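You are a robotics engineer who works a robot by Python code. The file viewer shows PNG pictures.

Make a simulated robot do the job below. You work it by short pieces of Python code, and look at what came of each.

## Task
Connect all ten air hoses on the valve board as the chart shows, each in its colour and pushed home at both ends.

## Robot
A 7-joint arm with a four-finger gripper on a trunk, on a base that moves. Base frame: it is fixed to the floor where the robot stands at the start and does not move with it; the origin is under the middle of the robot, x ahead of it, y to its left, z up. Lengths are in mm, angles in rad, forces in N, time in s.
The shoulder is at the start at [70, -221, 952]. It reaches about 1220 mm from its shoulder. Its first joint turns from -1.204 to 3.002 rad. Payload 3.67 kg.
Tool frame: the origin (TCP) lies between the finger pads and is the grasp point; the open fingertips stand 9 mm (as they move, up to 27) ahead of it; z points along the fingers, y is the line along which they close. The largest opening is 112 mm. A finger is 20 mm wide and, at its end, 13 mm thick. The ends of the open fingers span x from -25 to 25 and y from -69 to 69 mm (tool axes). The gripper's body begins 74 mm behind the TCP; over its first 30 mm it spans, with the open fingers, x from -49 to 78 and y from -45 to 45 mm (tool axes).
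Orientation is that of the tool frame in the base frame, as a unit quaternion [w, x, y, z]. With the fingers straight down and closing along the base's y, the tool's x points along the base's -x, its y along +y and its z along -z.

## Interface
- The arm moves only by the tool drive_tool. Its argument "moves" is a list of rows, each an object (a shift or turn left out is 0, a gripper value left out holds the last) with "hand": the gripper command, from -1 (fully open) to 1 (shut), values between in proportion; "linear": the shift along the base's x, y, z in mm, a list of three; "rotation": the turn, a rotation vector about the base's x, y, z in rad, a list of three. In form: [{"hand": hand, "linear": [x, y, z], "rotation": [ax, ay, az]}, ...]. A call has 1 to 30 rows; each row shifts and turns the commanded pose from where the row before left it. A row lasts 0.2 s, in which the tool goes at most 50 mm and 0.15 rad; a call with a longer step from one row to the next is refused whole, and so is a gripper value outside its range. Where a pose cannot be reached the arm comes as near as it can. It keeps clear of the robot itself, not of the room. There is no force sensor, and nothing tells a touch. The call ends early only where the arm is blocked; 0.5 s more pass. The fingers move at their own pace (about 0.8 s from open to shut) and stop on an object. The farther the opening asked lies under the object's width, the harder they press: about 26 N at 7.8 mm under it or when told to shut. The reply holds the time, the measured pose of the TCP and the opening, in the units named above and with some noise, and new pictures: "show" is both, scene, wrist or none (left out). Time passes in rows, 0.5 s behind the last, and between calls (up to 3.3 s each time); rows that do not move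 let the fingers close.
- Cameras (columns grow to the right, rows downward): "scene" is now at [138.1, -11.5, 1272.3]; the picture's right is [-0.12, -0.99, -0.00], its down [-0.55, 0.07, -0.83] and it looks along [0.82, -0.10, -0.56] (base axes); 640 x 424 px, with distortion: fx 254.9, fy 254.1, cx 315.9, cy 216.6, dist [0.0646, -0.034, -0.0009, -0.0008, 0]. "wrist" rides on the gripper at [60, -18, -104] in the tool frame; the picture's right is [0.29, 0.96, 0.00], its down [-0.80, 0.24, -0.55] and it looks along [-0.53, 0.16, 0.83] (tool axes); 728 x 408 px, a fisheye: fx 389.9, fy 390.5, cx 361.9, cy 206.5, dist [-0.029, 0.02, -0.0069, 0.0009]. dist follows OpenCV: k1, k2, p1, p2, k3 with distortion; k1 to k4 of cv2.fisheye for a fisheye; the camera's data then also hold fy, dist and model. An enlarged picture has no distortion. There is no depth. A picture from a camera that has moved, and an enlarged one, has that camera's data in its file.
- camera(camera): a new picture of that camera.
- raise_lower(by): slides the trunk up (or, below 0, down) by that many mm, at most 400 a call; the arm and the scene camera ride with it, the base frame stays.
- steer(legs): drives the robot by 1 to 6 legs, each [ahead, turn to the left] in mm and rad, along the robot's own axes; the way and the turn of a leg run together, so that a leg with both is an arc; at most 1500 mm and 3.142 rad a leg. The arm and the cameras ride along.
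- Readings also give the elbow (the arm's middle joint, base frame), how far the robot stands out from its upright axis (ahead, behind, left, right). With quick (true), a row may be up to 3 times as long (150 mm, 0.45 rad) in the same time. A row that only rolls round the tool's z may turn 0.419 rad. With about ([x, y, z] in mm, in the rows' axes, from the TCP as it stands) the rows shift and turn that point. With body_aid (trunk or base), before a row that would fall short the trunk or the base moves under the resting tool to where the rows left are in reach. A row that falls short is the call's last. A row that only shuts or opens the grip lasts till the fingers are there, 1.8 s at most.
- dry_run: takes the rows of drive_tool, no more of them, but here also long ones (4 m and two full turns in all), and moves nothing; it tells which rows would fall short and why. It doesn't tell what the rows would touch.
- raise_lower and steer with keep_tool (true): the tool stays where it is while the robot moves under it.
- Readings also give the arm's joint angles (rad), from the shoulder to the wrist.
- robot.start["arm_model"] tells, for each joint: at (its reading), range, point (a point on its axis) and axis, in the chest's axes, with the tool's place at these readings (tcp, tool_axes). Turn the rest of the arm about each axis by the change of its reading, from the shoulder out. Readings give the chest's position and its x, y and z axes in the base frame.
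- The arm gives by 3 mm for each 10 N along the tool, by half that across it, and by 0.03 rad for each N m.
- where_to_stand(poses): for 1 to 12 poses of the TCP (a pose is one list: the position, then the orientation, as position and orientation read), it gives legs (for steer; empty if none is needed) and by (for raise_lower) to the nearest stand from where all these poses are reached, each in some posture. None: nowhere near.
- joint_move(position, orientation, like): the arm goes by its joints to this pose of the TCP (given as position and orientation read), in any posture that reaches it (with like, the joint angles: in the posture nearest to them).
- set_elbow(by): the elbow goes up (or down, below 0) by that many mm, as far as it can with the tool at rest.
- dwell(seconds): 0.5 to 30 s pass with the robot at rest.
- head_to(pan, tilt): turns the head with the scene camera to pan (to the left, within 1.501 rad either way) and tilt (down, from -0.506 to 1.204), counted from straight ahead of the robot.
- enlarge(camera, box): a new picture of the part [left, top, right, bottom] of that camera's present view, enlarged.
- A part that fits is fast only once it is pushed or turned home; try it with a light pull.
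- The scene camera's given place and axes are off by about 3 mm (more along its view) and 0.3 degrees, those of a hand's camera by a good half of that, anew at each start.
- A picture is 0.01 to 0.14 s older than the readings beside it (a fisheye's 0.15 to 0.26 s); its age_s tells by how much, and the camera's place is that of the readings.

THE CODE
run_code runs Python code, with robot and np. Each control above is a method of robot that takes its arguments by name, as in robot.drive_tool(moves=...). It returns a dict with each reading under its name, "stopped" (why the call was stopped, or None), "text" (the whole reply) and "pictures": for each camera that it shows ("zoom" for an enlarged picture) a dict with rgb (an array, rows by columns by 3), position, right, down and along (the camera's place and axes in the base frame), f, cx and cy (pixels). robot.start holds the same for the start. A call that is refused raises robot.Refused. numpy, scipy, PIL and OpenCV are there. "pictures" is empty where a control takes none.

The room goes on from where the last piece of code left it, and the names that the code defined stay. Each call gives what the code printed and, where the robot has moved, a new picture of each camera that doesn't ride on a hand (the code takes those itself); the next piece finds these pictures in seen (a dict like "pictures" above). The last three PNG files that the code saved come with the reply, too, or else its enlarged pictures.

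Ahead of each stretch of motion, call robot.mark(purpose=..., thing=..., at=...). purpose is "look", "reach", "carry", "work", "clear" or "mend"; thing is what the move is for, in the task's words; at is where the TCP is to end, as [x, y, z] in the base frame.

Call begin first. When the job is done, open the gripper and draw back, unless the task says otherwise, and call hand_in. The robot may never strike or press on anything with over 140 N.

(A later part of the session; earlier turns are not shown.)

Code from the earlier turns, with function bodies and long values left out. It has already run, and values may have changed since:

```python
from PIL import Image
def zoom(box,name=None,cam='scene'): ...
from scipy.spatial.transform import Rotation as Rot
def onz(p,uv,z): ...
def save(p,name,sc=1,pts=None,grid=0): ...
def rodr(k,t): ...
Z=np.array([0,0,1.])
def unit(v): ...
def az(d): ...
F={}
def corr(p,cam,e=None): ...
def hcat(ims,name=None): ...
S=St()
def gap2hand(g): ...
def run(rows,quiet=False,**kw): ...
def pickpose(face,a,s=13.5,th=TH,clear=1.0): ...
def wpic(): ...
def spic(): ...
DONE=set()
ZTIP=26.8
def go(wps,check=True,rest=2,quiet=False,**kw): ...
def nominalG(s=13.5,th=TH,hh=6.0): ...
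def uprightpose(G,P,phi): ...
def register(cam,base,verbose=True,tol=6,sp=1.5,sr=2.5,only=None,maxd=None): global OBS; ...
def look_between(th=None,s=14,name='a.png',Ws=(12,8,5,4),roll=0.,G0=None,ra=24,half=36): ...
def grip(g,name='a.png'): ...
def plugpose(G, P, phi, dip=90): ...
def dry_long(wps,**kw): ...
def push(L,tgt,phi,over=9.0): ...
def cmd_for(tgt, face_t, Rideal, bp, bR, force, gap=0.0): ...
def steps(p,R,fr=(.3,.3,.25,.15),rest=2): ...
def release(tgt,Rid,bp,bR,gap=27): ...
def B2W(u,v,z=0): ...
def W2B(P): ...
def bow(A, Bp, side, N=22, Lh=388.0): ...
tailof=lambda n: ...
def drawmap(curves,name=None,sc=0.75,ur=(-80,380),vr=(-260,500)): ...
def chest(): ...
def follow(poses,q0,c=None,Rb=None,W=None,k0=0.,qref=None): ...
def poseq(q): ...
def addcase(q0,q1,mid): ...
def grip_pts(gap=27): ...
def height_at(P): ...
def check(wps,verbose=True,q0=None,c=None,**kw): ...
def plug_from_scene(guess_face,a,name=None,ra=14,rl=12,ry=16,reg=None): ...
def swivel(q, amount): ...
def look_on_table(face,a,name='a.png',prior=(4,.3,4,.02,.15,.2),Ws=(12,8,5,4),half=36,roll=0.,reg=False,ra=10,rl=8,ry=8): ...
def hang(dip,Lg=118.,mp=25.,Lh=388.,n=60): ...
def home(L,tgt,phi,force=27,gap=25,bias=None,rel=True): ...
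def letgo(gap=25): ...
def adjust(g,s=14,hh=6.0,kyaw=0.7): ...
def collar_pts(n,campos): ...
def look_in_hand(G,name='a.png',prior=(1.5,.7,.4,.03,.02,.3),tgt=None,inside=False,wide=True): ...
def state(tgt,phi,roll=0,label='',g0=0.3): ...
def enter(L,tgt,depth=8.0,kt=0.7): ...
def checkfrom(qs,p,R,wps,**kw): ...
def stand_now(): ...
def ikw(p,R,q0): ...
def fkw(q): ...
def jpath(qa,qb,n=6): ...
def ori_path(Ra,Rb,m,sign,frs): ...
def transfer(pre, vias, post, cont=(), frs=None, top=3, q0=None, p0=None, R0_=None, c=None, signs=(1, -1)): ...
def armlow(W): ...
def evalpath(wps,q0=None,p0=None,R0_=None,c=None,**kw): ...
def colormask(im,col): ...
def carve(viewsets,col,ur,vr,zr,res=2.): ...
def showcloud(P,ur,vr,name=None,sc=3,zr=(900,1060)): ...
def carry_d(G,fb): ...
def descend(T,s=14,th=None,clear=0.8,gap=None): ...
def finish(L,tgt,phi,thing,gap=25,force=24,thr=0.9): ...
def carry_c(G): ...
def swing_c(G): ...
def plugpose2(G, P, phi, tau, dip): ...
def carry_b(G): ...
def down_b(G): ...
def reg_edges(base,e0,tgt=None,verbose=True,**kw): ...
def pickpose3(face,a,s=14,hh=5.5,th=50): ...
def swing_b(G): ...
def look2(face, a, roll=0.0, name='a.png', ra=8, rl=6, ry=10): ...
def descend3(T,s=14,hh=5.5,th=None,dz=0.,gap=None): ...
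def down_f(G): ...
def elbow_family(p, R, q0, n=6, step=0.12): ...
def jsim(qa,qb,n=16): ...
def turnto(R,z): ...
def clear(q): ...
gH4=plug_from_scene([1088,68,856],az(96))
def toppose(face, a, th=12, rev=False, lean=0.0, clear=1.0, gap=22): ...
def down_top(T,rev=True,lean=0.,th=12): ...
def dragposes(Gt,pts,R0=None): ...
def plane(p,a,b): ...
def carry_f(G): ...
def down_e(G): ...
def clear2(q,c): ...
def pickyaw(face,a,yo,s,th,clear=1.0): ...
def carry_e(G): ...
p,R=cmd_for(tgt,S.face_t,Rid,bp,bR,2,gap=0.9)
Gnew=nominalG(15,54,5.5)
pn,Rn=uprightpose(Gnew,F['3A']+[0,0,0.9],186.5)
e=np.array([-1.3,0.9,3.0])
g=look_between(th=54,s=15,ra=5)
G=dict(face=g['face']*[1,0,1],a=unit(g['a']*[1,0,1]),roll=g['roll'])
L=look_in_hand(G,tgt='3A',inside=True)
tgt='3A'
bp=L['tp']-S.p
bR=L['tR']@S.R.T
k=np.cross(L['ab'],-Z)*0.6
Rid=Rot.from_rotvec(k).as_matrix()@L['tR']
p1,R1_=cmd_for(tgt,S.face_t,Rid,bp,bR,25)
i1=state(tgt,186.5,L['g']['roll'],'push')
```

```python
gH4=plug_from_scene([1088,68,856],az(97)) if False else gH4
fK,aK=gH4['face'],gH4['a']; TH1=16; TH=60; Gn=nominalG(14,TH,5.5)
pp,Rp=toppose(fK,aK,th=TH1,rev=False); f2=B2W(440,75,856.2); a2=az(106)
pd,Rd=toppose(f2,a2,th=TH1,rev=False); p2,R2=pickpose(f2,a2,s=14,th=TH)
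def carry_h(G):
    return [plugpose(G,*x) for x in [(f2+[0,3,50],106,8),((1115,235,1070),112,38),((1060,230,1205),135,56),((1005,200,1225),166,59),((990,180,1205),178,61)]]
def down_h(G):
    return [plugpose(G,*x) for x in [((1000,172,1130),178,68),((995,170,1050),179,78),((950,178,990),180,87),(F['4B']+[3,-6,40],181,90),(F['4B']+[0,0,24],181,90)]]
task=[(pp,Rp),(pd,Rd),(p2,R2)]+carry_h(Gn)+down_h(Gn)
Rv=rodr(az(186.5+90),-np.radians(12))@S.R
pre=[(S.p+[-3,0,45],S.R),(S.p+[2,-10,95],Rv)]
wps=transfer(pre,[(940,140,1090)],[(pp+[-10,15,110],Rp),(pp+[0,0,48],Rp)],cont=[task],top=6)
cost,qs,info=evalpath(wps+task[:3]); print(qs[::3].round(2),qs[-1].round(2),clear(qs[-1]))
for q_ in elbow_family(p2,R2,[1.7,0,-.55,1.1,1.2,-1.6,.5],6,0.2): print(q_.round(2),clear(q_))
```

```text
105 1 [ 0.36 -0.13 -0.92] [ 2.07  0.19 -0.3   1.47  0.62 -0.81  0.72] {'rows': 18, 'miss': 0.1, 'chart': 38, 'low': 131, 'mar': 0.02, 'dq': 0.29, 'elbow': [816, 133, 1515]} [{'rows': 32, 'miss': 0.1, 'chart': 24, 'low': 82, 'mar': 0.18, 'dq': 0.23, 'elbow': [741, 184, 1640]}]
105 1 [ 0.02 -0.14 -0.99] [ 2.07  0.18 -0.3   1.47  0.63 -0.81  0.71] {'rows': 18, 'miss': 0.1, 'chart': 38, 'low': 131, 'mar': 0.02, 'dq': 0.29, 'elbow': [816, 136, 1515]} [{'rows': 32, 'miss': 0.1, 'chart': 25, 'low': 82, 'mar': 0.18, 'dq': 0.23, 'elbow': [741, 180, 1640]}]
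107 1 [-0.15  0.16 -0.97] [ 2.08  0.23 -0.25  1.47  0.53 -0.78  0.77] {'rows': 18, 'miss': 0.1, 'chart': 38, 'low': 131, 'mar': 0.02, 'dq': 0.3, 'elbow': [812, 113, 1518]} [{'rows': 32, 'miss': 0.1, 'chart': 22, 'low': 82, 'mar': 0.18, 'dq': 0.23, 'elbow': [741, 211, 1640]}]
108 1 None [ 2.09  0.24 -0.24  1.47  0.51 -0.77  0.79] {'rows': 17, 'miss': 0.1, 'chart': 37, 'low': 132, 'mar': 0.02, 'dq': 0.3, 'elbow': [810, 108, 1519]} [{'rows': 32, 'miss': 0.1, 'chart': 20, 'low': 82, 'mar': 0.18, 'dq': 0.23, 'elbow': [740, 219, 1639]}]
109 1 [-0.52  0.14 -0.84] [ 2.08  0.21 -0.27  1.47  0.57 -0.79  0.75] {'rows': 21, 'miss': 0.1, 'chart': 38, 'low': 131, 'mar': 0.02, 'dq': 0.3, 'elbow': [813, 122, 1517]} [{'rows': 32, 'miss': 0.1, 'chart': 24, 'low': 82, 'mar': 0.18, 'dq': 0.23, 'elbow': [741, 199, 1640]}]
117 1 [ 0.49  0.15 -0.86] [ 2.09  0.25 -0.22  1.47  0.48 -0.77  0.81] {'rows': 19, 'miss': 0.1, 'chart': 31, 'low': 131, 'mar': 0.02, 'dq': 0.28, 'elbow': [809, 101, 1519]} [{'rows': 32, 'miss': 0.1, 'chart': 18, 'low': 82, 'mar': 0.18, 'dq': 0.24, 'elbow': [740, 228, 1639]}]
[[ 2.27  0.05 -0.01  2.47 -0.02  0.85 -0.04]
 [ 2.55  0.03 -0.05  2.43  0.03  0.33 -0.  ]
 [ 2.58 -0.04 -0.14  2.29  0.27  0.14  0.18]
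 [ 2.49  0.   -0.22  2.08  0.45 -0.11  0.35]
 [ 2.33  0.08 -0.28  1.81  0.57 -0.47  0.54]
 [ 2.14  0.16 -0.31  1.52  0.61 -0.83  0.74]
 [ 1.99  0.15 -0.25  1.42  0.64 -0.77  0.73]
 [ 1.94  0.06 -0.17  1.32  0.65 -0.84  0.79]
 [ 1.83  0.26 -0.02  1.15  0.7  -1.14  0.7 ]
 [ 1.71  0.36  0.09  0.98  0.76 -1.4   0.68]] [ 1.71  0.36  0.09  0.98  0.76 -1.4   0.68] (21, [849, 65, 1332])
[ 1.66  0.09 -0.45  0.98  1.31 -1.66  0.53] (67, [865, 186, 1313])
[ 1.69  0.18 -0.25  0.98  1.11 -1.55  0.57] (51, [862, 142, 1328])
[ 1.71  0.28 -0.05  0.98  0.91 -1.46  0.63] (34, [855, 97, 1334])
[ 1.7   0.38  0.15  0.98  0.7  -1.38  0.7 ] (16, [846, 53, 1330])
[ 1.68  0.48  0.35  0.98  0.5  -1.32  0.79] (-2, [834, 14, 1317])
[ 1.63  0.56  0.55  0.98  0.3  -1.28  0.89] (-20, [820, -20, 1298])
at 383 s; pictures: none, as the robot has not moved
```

```python
TH1=5; pp,Rp=toppose(fK,aK,th=TH1,rev=False); f2=B2W(438,98,856.2); a2=az(111)
pd,Rd=toppose(f2,a2,th=TH1,rev=False); p2,R2=pickpose(f2,a2,s=14,th=TH)
def carry_h(G):
    return [plugpose(G,*x) for x in [(f2+[0,0,50],111,8),((1110,245,1070),116,38),((1060,230,1205),138,56),((1005,200,1225),166,59),((990,180,1205),178,61)]]
task=[(pp,Rp),(pd,Rd),(p2,R2)]+carry_h(Gn)+down_h(Gn)
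wps=transfer(pre,[(950,165,1090)],[(pp+[-10,25,110],Rp),(pp+[0,0,48],Rp)],cont=[task],top=4)
cost,qs,info=evalpath(wps+task[:3]); print(qs[::3].round(2),qs[-1].round(2),clear(qs[-1])); print(dry_long(wps+task))
```

```text
77 1 [ 0.36 -0.22 -0.91] [ 2.06  0.03 -0.39  1.53  0.68 -0.7   0.75] {'rows': 18, 'miss': 0.1, 'chart': 54, 'low': 131, 'mar': 0.02, 'dq': 0.28, 'elbow': [819, 214, 1515]} [{'rows': 34, 'miss': 0.1, 'chart': 53, 'low': 82, 'mar': 0.18, 'dq': 0.23, 'elbow': [740, 159, 1639]}]
77 1 [ 0.04 -0.24 -0.97] [ 2.06  0.04 -0.38  1.53  0.65 -0.69  0.76] {'rows': 18, 'miss': 0.1, 'chart': 54, 'low': 131, 'mar': 0.02, 'dq': 0.29, 'elbow': [819, 208, 1517]} [{'rows': 34, 'miss': 0.1, 'chart': 53, 'low': 82, 'mar': 0.18, 'dq': 0.23, 'elbow': [741, 168, 1639]}]
78 1 None [ 2.08  0.08 -0.33  1.53  0.55 -0.67  0.83] {'rows': 17, 'miss': 0.1, 'chart': 54, 'low': 131, 'mar': 0.02, 'dq': 0.29, 'elbow': [816, 186, 1523]} [{'rows': 34, 'miss': 0.1, 'chart': 47, 'low': 82, 'mar': 0.18, 'dq': 0.23, 'elbow': [741, 201, 1640]}]
79 1 [ 0.5   0.06 -0.87] [ 2.08  0.08 -0.33  1.53  0.56 -0.67  0.82] {'rows': 18, 'miss': 0.1, 'chart': 54, 'low': 131, 'mar': 0.02, 'dq': 0.29, 'elbow': [816, 188, 1522]} [{'rows': 34, 'miss': 0.1, 'chart': 48, 'low': 82, 'mar': 0.18, 'dq': 0.23, 'elbow': [741, 197, 1640]}]
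[[ 2.27  0.05 -0.01  2.47 -0.02  0.85 -0.04]
 [ 2.54  0.01 -0.05  2.42  0.05  0.33  0.  ]
 [ 2.56 -0.15 -0.14  2.27  0.33  0.11  0.2 ]
 [ 2.44 -0.16 -0.25  2.05  0.54 -0.13  0.4 ]
 [ 2.27 -0.1  -0.36  1.79  0.65 -0.49  0.62]
 [ 2.08  0.02 -0.4   1.54  0.68 -0.71  0.75]
 [ 1.98 -0.04 -0.33  1.47  0.69 -0.67  0.76]
 [ 1.95 -0.11 -0.26  1.37  0.68 -0.77  0.77]
 [ 1.87  0.12 -0.12  1.2   0.71 -1.08  0.67]
 [ 1.72  0.28  0.02  0.98  0.77 -1.42  0.65]] [ 1.69  0.29  0.04  0.94  0.78 -1.47  0.65] (51, [856, 97, 1325])
(55, 2, 'every row is in reach')
at 383 s; pictures: scene
```

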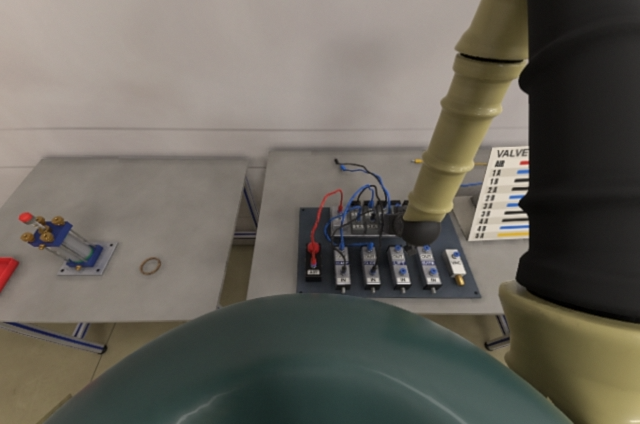

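```python
robot.mark(purpose='reach',thing='blue hose for 4B - LIFT OUT',at=pp.tolist())
ww=list(wps); ww[3]=(ww[3][0],ww[3][1],gap2hand(28))
go(ww,v=44,w=0.14,acc=14)
print(clear(np.array(S.last['joint angles'])))
T=look_on_table(fK,aK,ra=6,rl=6,ry=6); z=zoom([300,130,460,230],'z.png')
```

```text
t 387.1 pos [1086.7, 76.5, 928.4] err [0.32 0.77 0.82] [2.15 0.2  4.99] gap 27.4 q [ 2.06  0.03 -0.39  1.53  0.67 -0.7   0.75] elbow [819.4, 211.9, 1515.6] chest z 1301.8
(55, [819, 212, 1516])
fit n 61 inl 49 x [ 0.12  0.01 -0.54] [0.15 1.07 0.31] {} sd [0.15 0.3  0.09] [0.65 0.32]
face [1080.72   73.35  856.22] az 99.9 dip -0.1 tool-cmd [-0.5   0.31  0.68] [-2.03 -1.4   6.89]
at 387 s; pictures: scene, a.png, z.png
```

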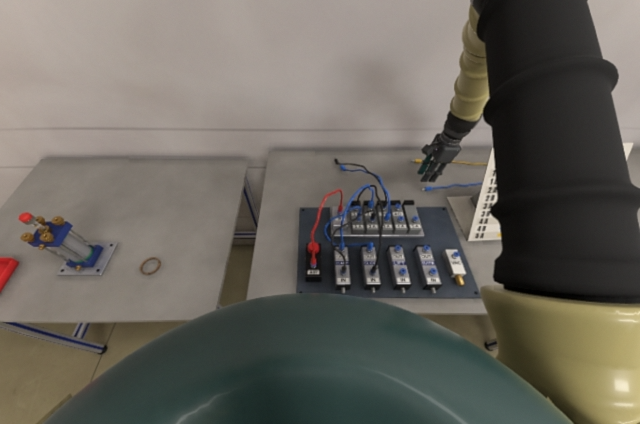

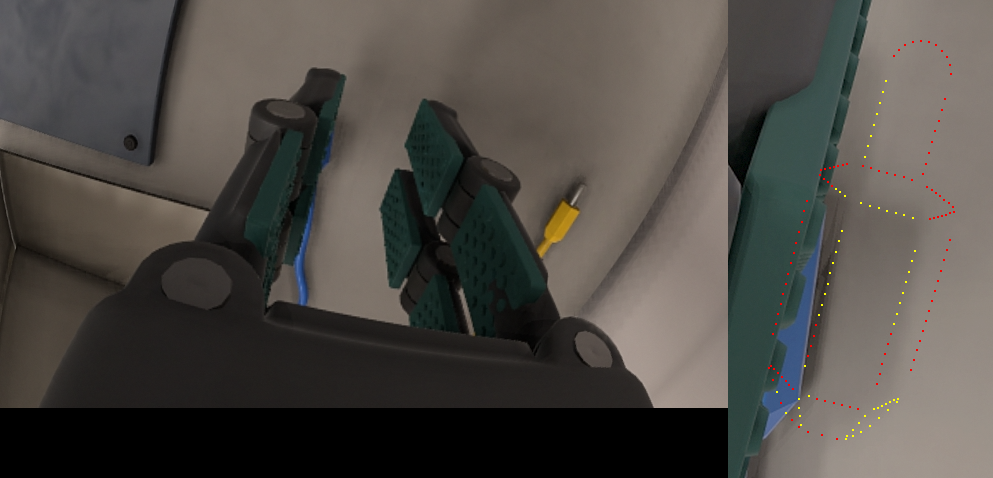

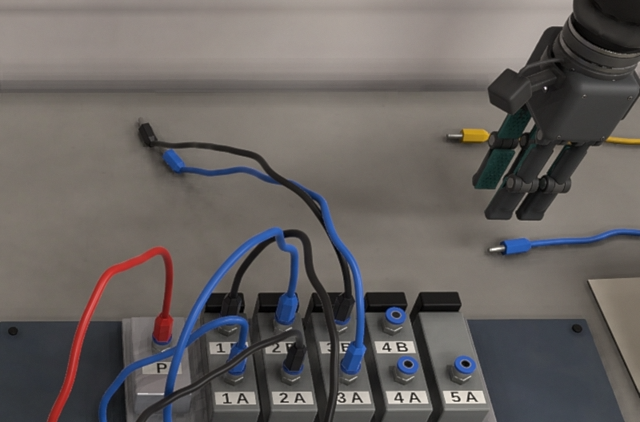

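```python
s=spic(); es=register('scene',s,verbose=False); cs=corr(z,'s',es); p1=onz(cs,[489,250],856.2); p2=onz(cs,[530,245],856.2); a_=unit(p1-p2); print(p1,p2)
gH4=plug_from_scene(p1-a_*15,a_,'a.png',ra=8,rl=8,ry=16,reg=es); print(W2B(gH4['face']),np.degrees(gH4['roll']))
pp,Rp=toppose(gH4['face'],gH4['a'],th=2,rev=False); e=T['tp']-S.p; print(evalpath([(pp-e+[0,0,25],Rp),(pp-e,Rp)])[2])
```

```text
[1065.02   80.28  856.2 ] [1075.69   40.56  856.2 ]
fit n 139 inl 133 x [-0.07  0.    0.25] [-0.17 -1.51 -5.09] {} sd [0.21 0.2  0.2 ] [0.49 0.65]
face [1068.9    66.75  856.17] az 106.6
[357.02 -87.2  856.17] -5.087366644637908
{'rows': 4, 'miss': 0.1, 'chart': 46, 'low': 121, 'mar': 0.43, 'dq': 0.06, 'elbow': [830, 209, 1491]}
at 387 s; pictures: a.png
```

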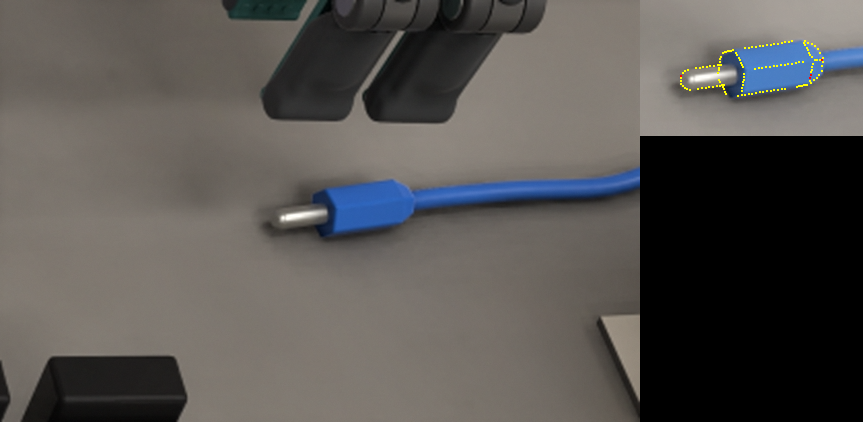

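```python
pp,Rp=toppose(gH4['face'],gH4['a'],th=4,rev=False,clear=1.2); e=np.array([-.5,.8,1.8])
go([(pp-e+[0,0,22],Rp),(pp-e,Rp)],v=20,w=0.08,acc=7)
T=look_on_table(gH4['face'],gH4['a'],ra=5,rl=5,ry=6); g_=T['g']; print(T['tR'].T@(g_['face']-T['tp']), (T['tp']+T['tR']@[-25,0,ZTIP])[2])
```

```text
t 388.5 pos [1068.9, 72.5, 878.2] err [1.23 0.73 0.62] [ 3.02  0.31 -0.74] gap 27.4 q [ 2.01  0.06 -0.34  1.54  0.63 -0.61  0.63] elbow [829.5, 195.0, 1491.3] chest z 1301.9
fit n 152 inl 132 x [ 0.25 -0.03  0.  ] [-0.57 -1.65  2.13] {} sd [0.14 0.24 0.05] [0.43 0.18]
face [1068.14   67.83  856.04] az 106.2 dip 0.7 tool-cmd [-0.12  2.64  1.22] [ 2.73  0.06 -0.24]
[-8.1  -1.33 22.23] 850.2595747832772
at 389 s; pictures: scene, a.png
```

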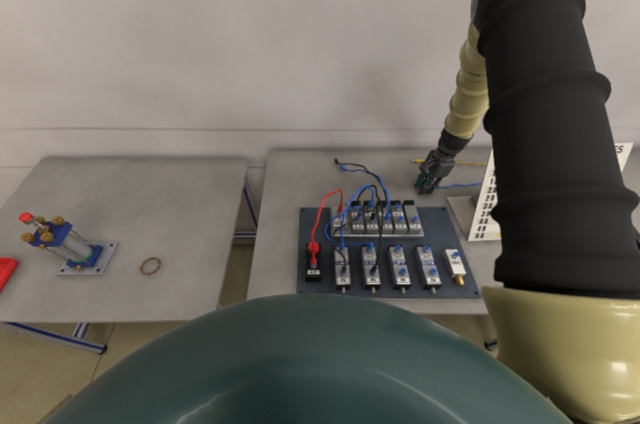

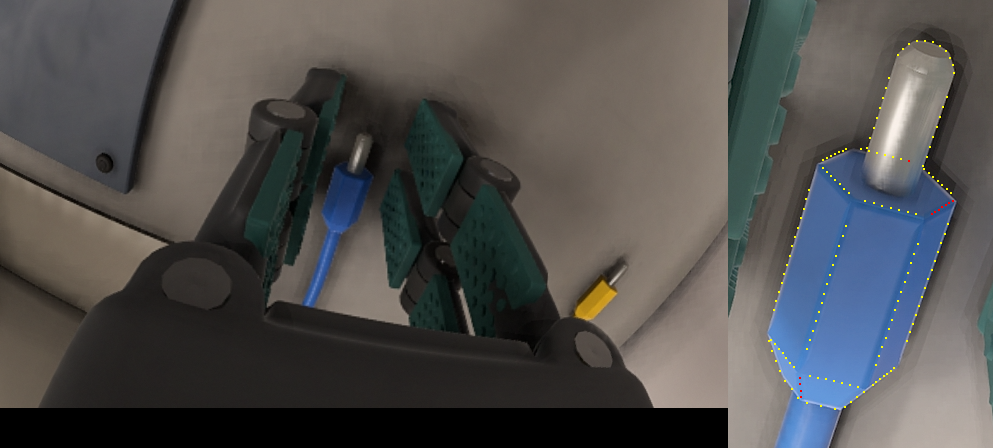

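```python
run([{'hand':1.0},{'hand':1.0}]); Gt=dict(face=T['tR'].T@(g_['face']-T['tp'])*[1,0,1],a=unit(T['tR'].T@g_['a']*[1,0,1]),e=T['tp']-S.p)
dr=dragposes(Gt,[(366,-62,100,6),(425,60,104,6),(438,98,111,0.3)])
robot.mark(purpose='carry',thing='blue hose, drawn away from the chart',at=dr[-1][0].tolist())
go(dr,v=36,w=0.1,acc=11,rest=0); run([{'hand':gap2hand(28)}])
T=look_on_table(f2,a2,ra=6,rl=6,ry=8)
pp,Rp=pickpose(T['g']['face'],T['g']['a'],s=14,th=TH); e=T['tp']-S.p; print(evalpath([(pp-e,Rp)])[2])
```

```text
t 389.5 pos [1068.0, 72.4, 878.3] err [0.33 0.63 0.72] [ 0.22 -0.09 -0.73] gap 15.5 q [ 2.01  0.06 -0.34  1.54  0.63 -0.61  0.63] elbow [829.0, 197.6, 1491.8] chest z 1301.8
t 391.9 pos [1125.2, 263.1, 883.1] err [-0.71 -0.37  5.22] [ 2.86 -3.85  2.02] gap 15.5 q [ 1.96 -0.18 -0.28  1.4   0.65 -0.7   0.83] elbow [820.5, 322.4, 1461.9] chest z 1301.7
t 392.6 pos [1125.5, 263.5, 883.3] err [-0.41  0.03  5.42] [ 3.99 -2.2   2.06] gap 27.5 q [ 1.96 -0.18 -0.28  1.4   0.65 -0.7   0.83] elbow [820.5, 322.4, 1461.9] chest z 1301.7
fit n 156 inl 119 x [ 0.06 -0.18 -0.1 ] [2.35 0.44 1.08] {} sd [0.13 0.25 0.07] [0.45 0.22]
face [1129.09  259.25  856.43] az 102.6 dip -2.3 tool-cmd [-1.84 -0.04  3.19] [ 4.75 -4.23  2.85]
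{'rows': 9, 'miss': 0.1, 'chart': 33, 'low': 69, 'mar': 0.26, 'dq': 0.1, 'elbow': [850, 75, 1345]}
at 393 s; pictures: scene, a.png
```

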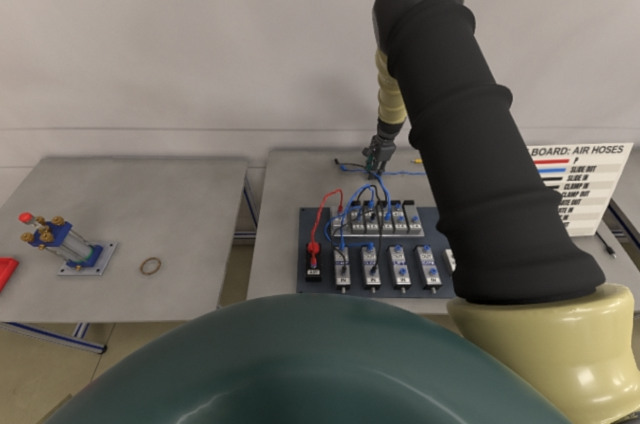

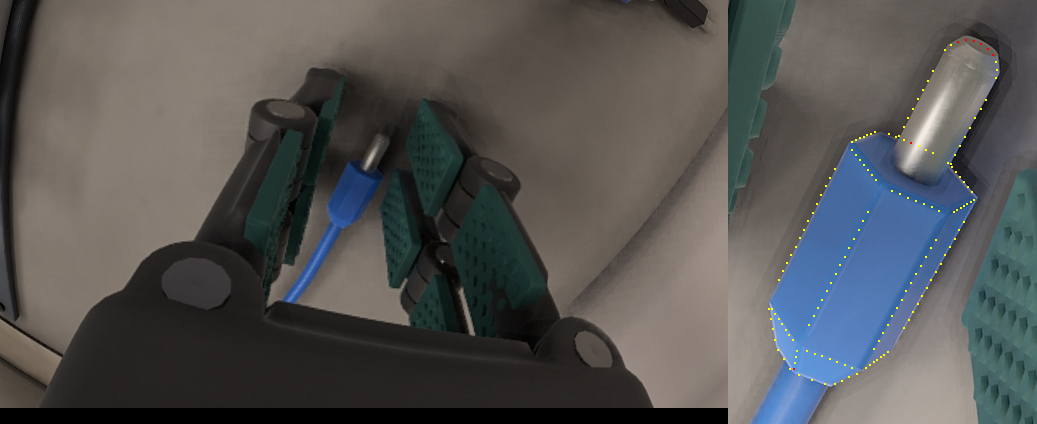

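```python
g_=T['g']; e=np.array([-1.0,0.6,2.2]); wp=[]
for th,cl in((22,6),(42,6),(TH,1.0)):
    p_,R_=pickyaw(g_['face'],g_['a'],4,14.0,th,clear=cl); wp.append((p_-e,R_))
info=evalpath(wp)[2]; print(info); assert info['chart']>35
robot.mark(purpose='reach',thing='blue hose plug for 4B',at=wp[-1][0].tolist())
go(wp,v=30,w=0.12,acc=10); g=look_between(s=14,ra=6); print(clear(np.array(S.last['joint angles'])))
```

```text
{'rows': 9, 'miss': 0.1, 'chart': 39, 'low': 70, 'mar': 0.25, 'dq': 0.11, 'elbow': [853, 84, 1336]}
t 396.2 pos [1135.5, 236.6, 886.6] err [-0.89  1.82  3.05] [ 4.62 -2.76  0.82] gap 27.5 q [ 1.71  0.31  0.05  1.    0.82 -1.4   0.65] elbow [853.3, 85.0, 1337.6] chest z 1305.5
fit n 151 inl 142 x [-0.19 -0.51 -0.08] [-0.7   0.74  0.67] {} sd [0.31 0.49 0.06] [0.46 0.15]
s 12.7  axis over C1 5.2  y 1.2  th 60.7  yaw 4.7  C2 under face 11.5  C1 z 850.1
(42, [853, 87, 1338])
at 396 s; pictures: scene, a.png
```

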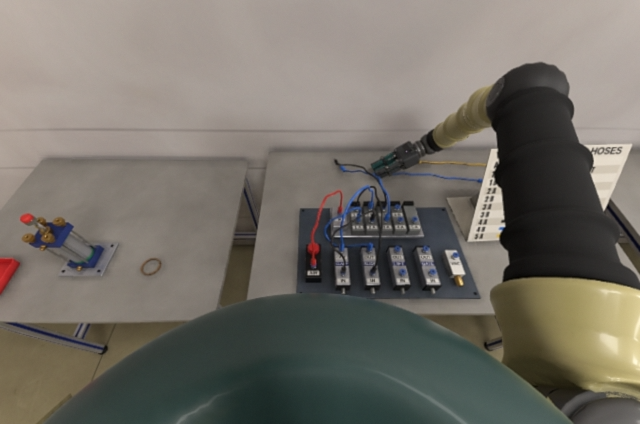

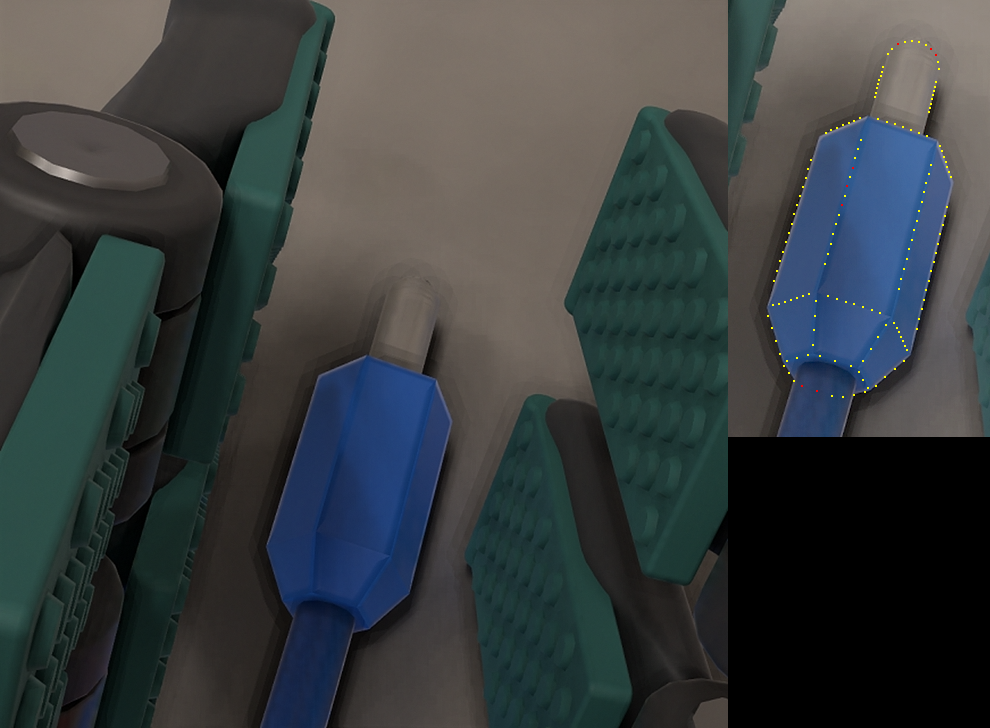

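```python
g2=dict(g); g2['hh']=6.0; adjust(g2,14.8,6.0,kyaw=0.7); g=look_between(s=14.5,ra=5,name=None); G=grip(g); print(np.degrees(G['a'][1]),np.degrees(G['roll']))
```

```text
t 397.1 pos [1135.4, 233.8, 886.6] err [-1.82  0.91  3.02] [ 4.78 -3.84  0.31] gap 27.5 q [ 1.73  0.33  0.05  1.04  0.85 -1.35  0.66] elbow [847.8, 80.9, 1346.5] chest z 1305.5
fit n 148 inl 138 x [-0.38 -0.18 -0.17] [-0.21 -2.73  0.75] {} sd [0.33 0.5  0.06] [0.5  0.16]
s 15.1  axis over C1 5.5  y 0.3  th 60.2  yaw 1.3  C2 under face 9.7  C1 z 850.5
t 397.9 pos [1135.2, 233.4, 887.1] err [-2.02  0.51  3.52] [ 0.21 -2.42 -0.1 ] gap 15.4 q [ 1.73  0.32  0.05  1.05  0.84 -1.35  0.66] elbow [851.1, 77.8, 1348.2] chest z 1305.6
fit n 95 inl 84 x [-0.09 -0.03 -0.05] [0.52 0.98 0.33] {} sd [0.31 0.49 0.1 ] [0.49 0.2 ]
s 16.1 hh 5.5 y 0.1 th 59.7 C2 under 9.2
0.9788680091106239 1.0843439886854993
at 398 s; pictures: scene, a.png
```

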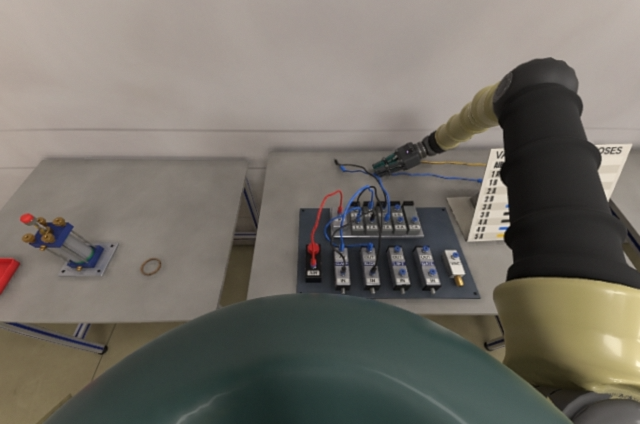

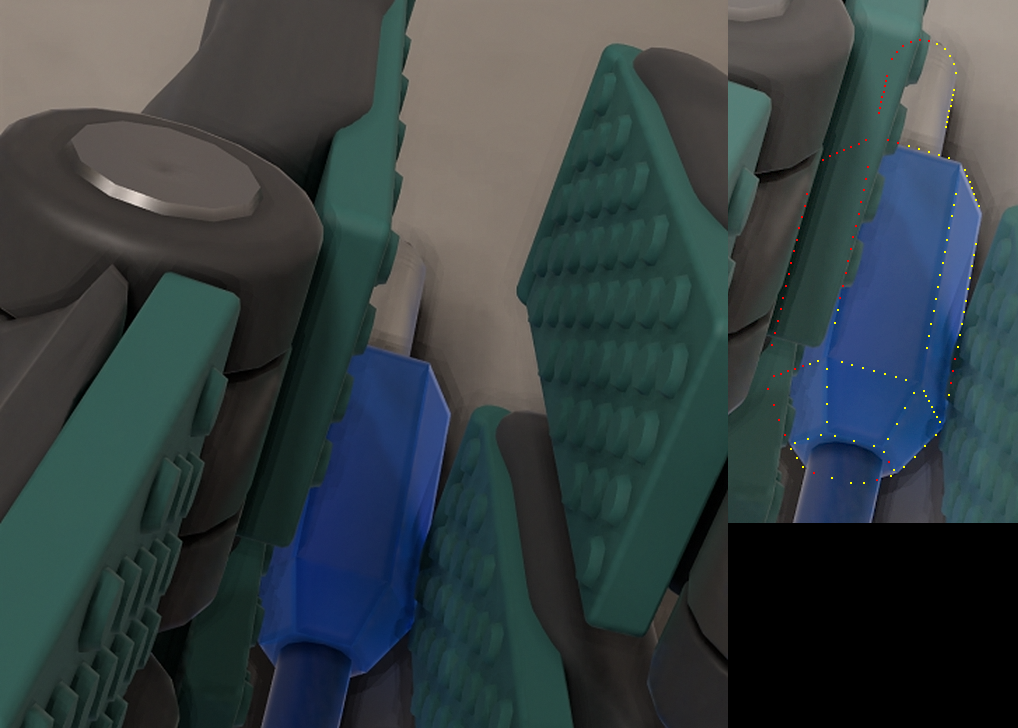

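```python
robot.mark(purpose='carry',thing='blue hose plug to 4B',at=plugpose(G,F['4B'],186.5)[0].tolist())
wc=[plugpose(G,*x) for x in [((1129,255,905),104,8),((1110,240,1070),112,38),((1060,225,1205),136,56),((1005,185,1225),164,59),((990,160,1205),176,61)]]
go(wc,v=42,w=0.11,acc=12,rest=3)
z=zoom([280,60,520,280],'z.png'); w=wpic(); save(w,'w.png')
```

```text
t 402.7 pos [977.5, 161.0, 1243.2] err [ 0.49 -0.24  0.57] [1.73 4.25 3.36] gap 15.4 q [ 2.7   0.   -0.18  1.88  0.09 -0.81 -0.06] elbow [597.2, 206.7, 1761.2] chest z 1305.6
at 404 s; pictures: scene, z.png, w.png
```

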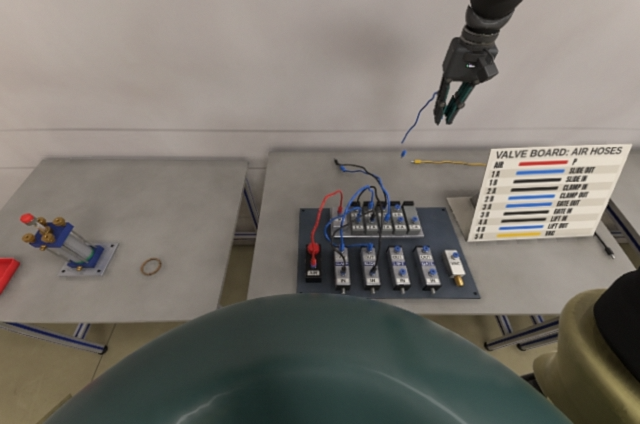

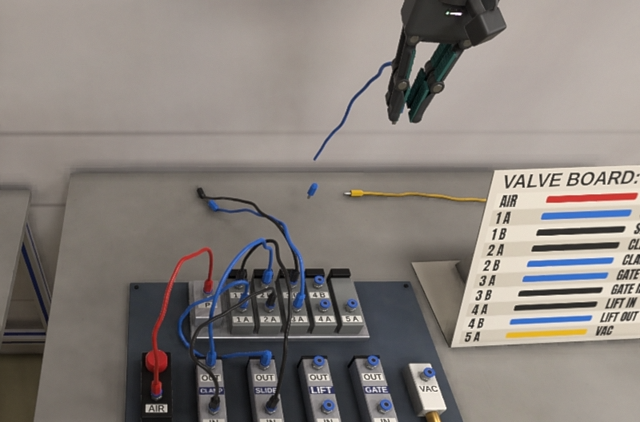

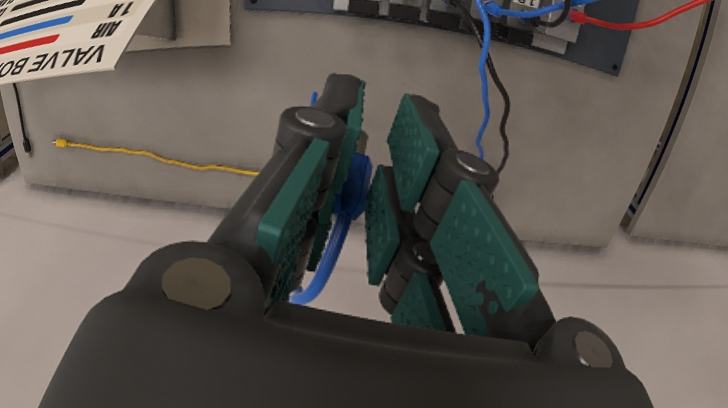

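```python
ims=[]
for i in range(3):
    z=zoom([375,110,445,170],None); ims.append(Image.fromarray(z['rgb']))
hcat(ims[:2],'a.png'); ims[2].save('b.png'); zw=zoom([270,60,370,160],'zw.png',cam='wrist')
```

```text
at 410 s; pictures: a.png, b.png, zw.png
```

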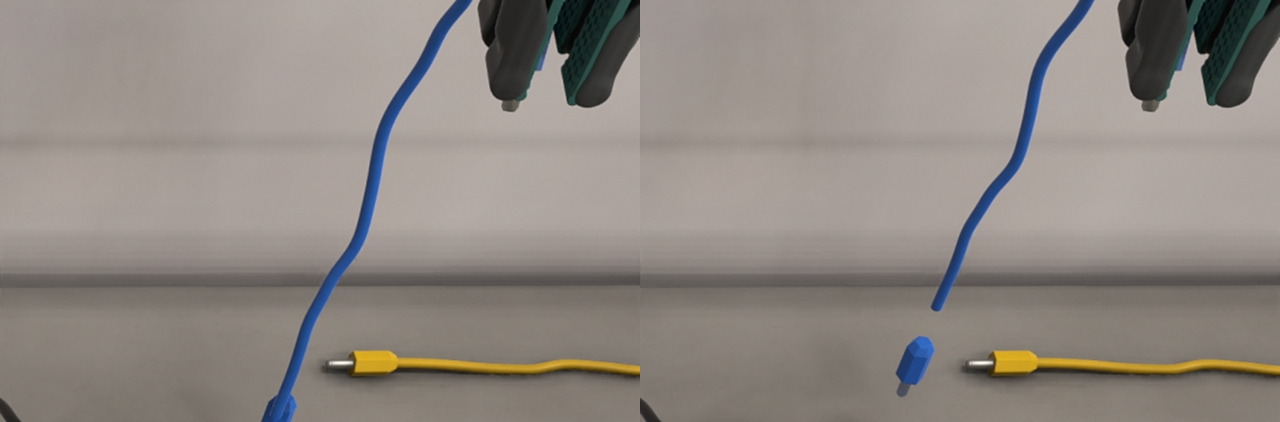

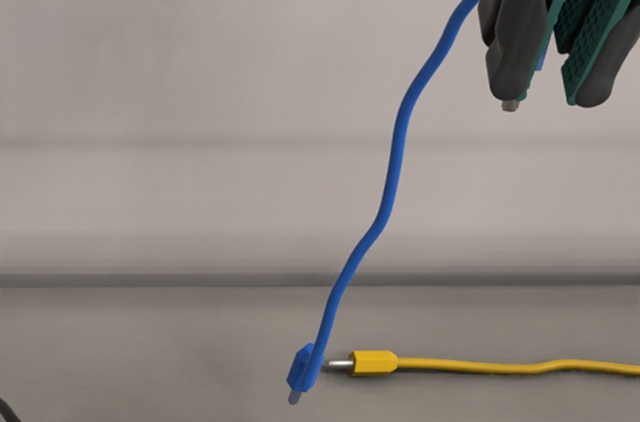

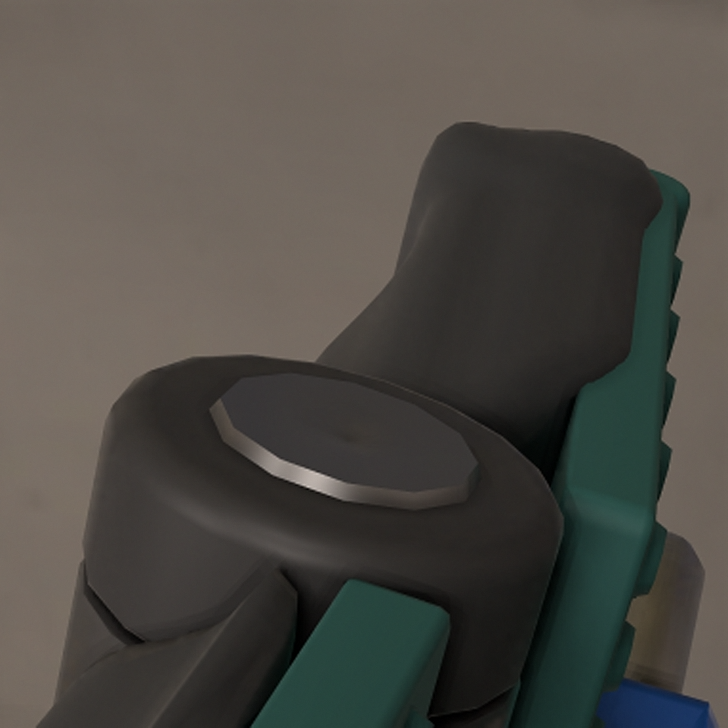

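```python
wc=[plugpose(G,*x) for x in [((1000,160,1130),177,68),((995,162,1050),179,78),((950,175,990),183,87),(F['4B']+[3,-6,40],185,90),(F['4B']+[0,0,24],185.5,90)]]
print(evalpath(wc)[2]); go(wc,v=30,w=0.10,acc=10)
L=look_in_hand(G,tgt='4B',prior=(1.5,1.2,.5,.05,.05,.3)); z=zoom([280,110,480,280],'z.png')
```

```text
{'rows': 9, 'miss': 0.1, 'chart': 150, 'low': 164, 'mar': 0.18, 'dq': 0.22, 'elbow': [742, 154, 1640]}
t 417.1 pos [891.7, 192.0, 970.4] err [-3.08 -0.57 -0.06] [-2.45  0.89  6.52] gap 15.4 q [ 2.35  0.15 -0.05  2.34  0.01  0.52 -0.18] elbow [741.0, 149.7, 1641.3] chest z 1305.8
edges ['1A 22/30', '1B 27/30', '2A 20/30', '2B 23/29', '3A 20/28', '3B 16/20', '4A 50/54', '4B 20/25'] e [-0.67  0.72  0.8   0.55  0.37  2.27]
fit n 89 inl 73 x [ 0.51 -0.62  0.08] [ 1.55 -0.03  1.3 ] {} sd [0.33 0.59 0.11] [0.55 0.19]
holes 2 tool-cmd [-4.6  -0.26  1.9 ] [-1.41  0.01  5.85] | tilt [-1.54 -0.27] th 58.1
tip - hole [-4.6  -0.07 13.2 ] face above collar 25.4
at 421 s; pictures: scene, a.png, z.png
```

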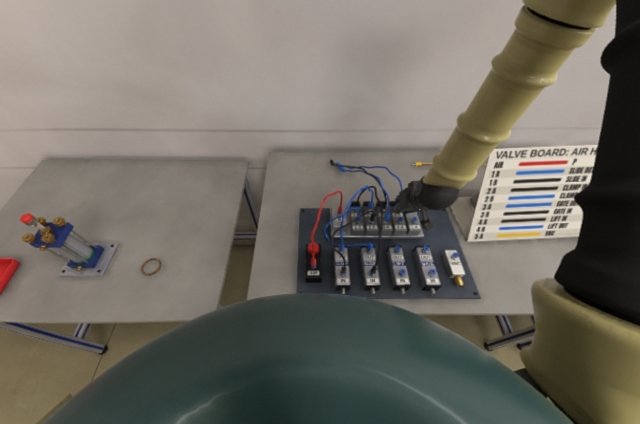

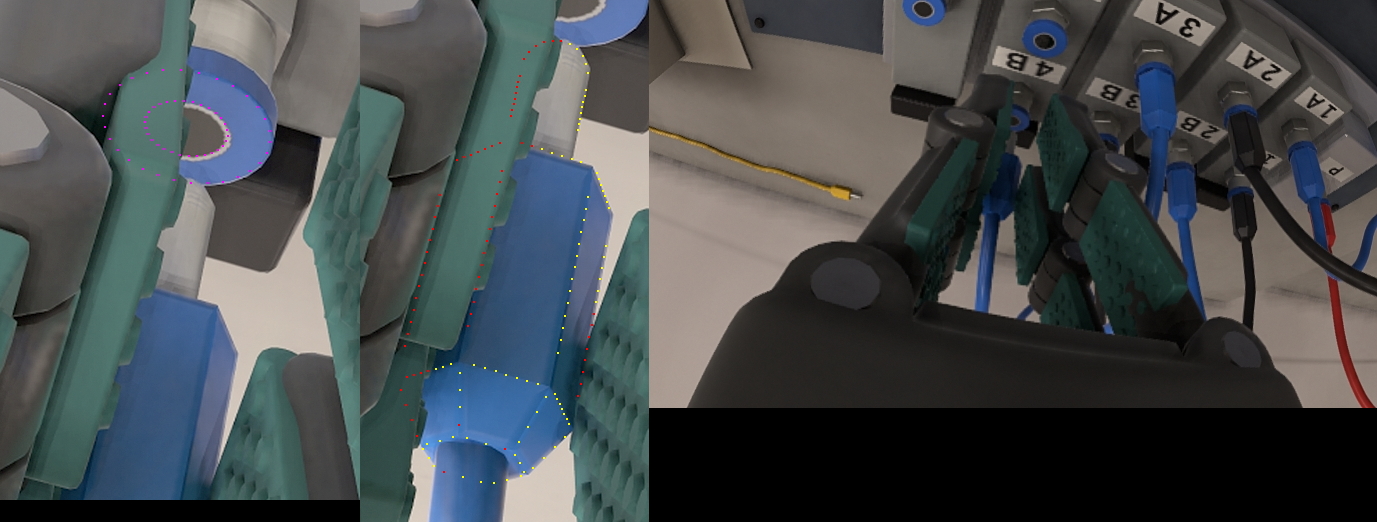

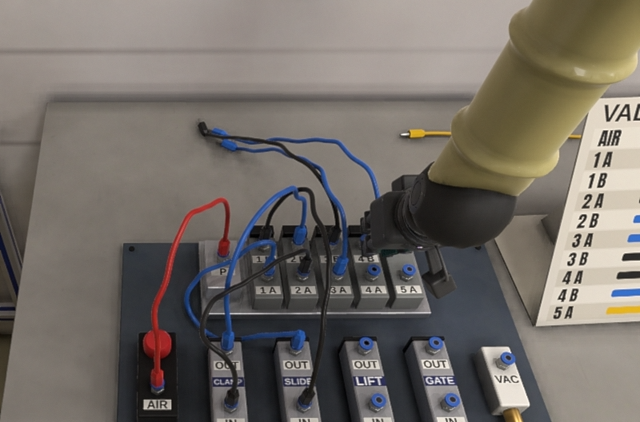

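```python
z=zoom([322,150,412,205],'z.png'); z2=zoom([324,152,352,172],'z2.png'); s=spic(); es=register('scene',s,verbose=False); cs=corr(z2,'s',es)
```

```text
at 421 s; pictures: z.png, z2.png
```

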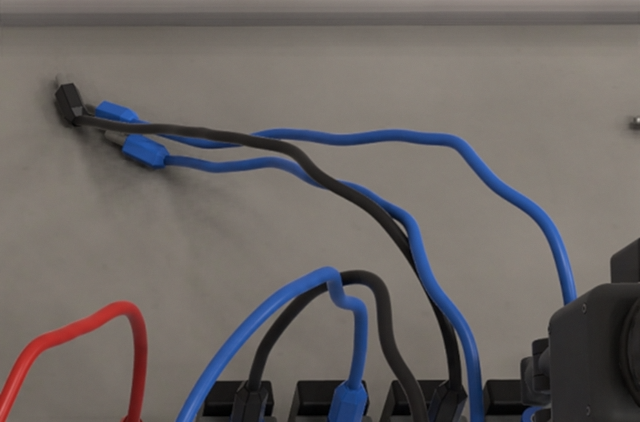

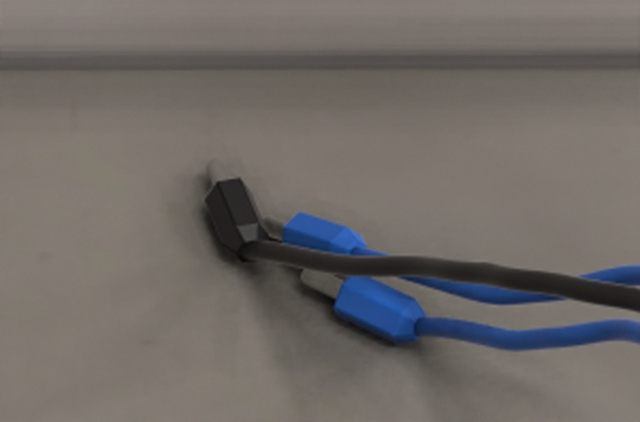

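```python
G=dict(L['g']); robot.mark(purpose='mend',thing='blue hose, loose end slid under the parked hose',at=plugpose(G,F['4B'],186.5)[0].tolist())
wc=[plugpose(G,*x) for x in [((920,180,1000),181,86),((912,160,1100),173,74),((912,158,1165),170,68)]]
print(evalpath(wc)[2]); go(wc,v=30,w=0.10,acc=10,rest=3); z=zoom([322,120,452,205],'z.png'); w=wpic(); save(w,'w.png')
```

```text
{'rows': 7, 'miss': 0.1, 'chart': 190, 'low': 180, 'mar': 0.16, 'dq': 0.23, 'elbow': [548, 233, 1783]}
t 424.1 pos [890.7, 160.9, 1203.3] err [-2.98 -0.56  2.43] [1.4  3.81 6.29] gap 15.4 q [ 2.81 -0.05 -0.19  2.19  0.17 -0.47 -0.04] elbow [546.4, 229.3, 1787.1] chest z 1305.8
at 425 s; pictures: scene, z.png, w.png
```

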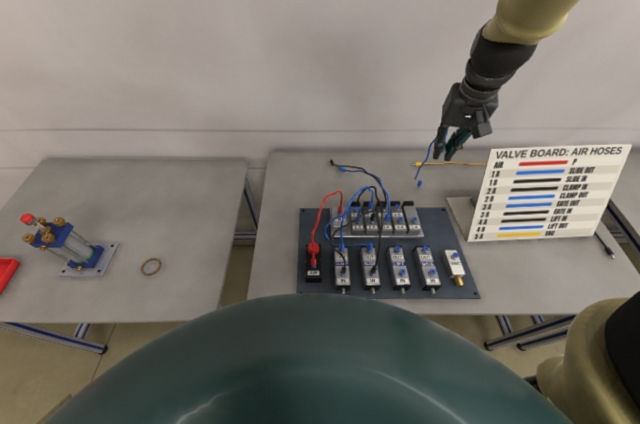

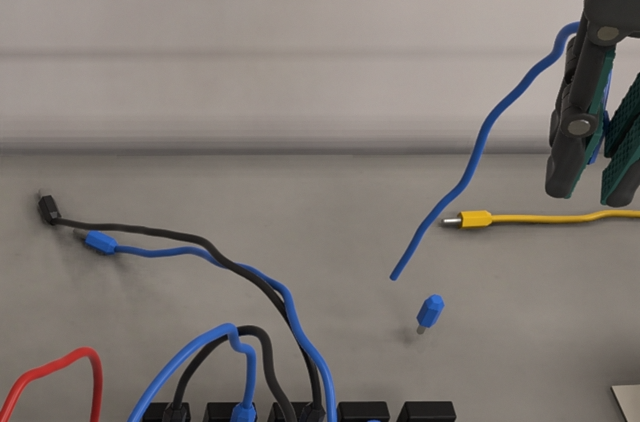

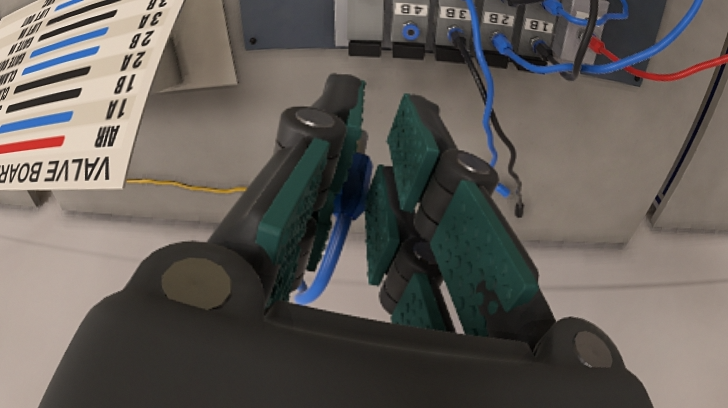

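```python
wc=[plugpose(G,*x) for x in [((910,165,1120),173,72),((908,172,1060),177,80)]]
go(wc,v=20,w=0.07,acc=8,rest=2); z=zoom([322,120,452,205],'z.png'); cs=corr(z,'s',es)
```

```text
t 431.8 pos [880.5, 174.0, 1093.3] err [-1.86  0.42  2.09] [-1.01 -1.58  1.35] gap 15.4 q [ 2.65  0.05 -0.12  2.35  0.13  0.09 -0.11] elbow [621.3, 192.2, 1749.2] chest z 1305.8
at 433 s; pictures: scene, z.png
```

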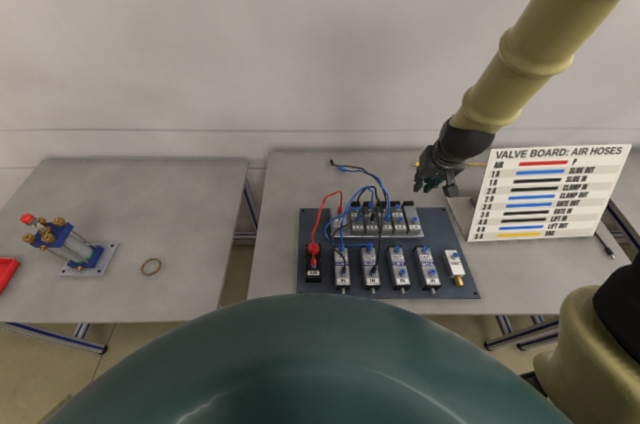

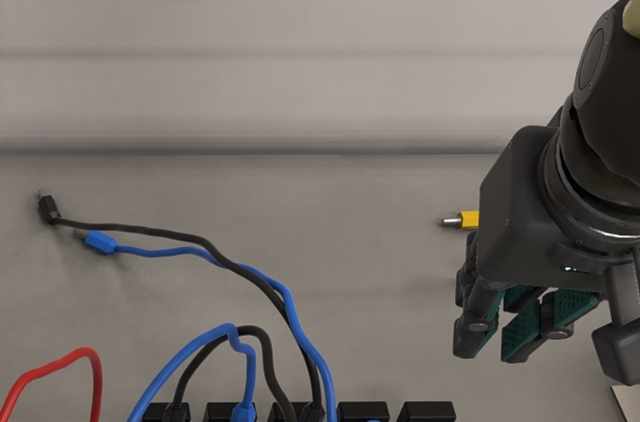

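```python
w=wpic(); save(w,'w.png',1.5); z=zoom([420,130,520,215],'z.png')
```

```text
at 437 s; pictures: w.png, z.png
```

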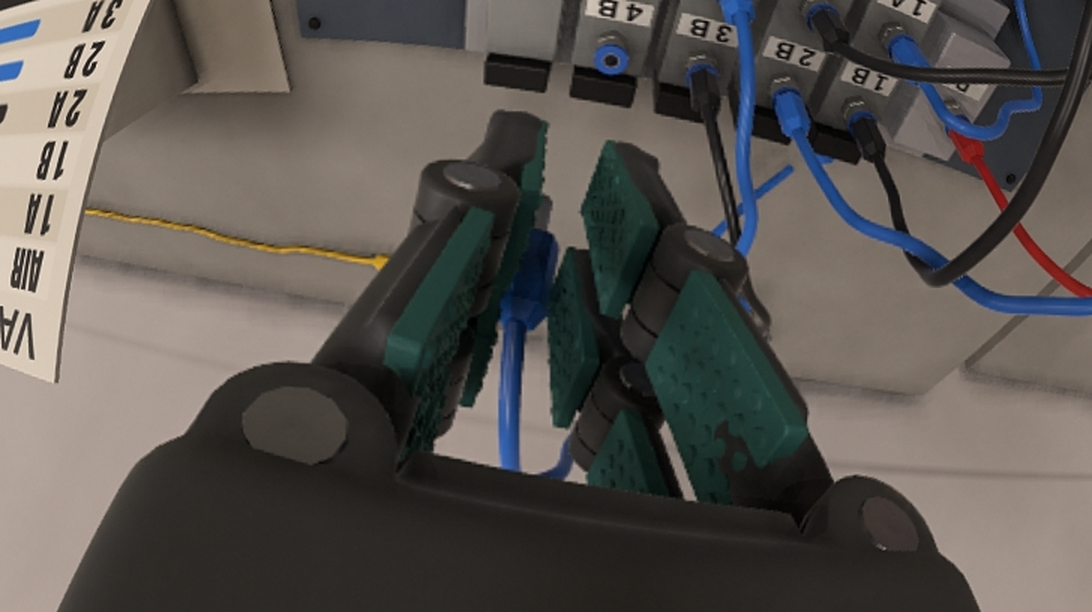

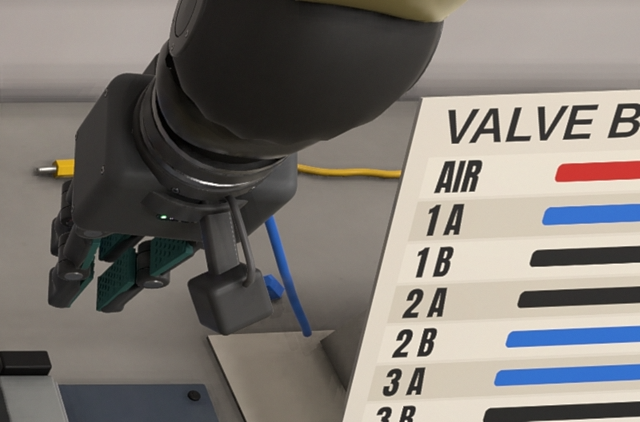

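```python
ims=[]; ts=[]
for i in range(8):
    r=robot.camera(camera='scene'); p=r['pictures']['scene']; ims.append(Image.fromarray(p['rgb'][125:225,320:500]).resize((450,250),Image.LANCZOS)); ts.append(r.get('time'))
im=Image.new('RGB',(1350,750))
for i,x in enumerate(ims): im.paste(x,((i%3)*450,(i//3)*250))
im.save('a.png'); print(ts)
```

```text
[None, None, None, None, None, None, None, None]
at 444 s; pictures: a.png
```

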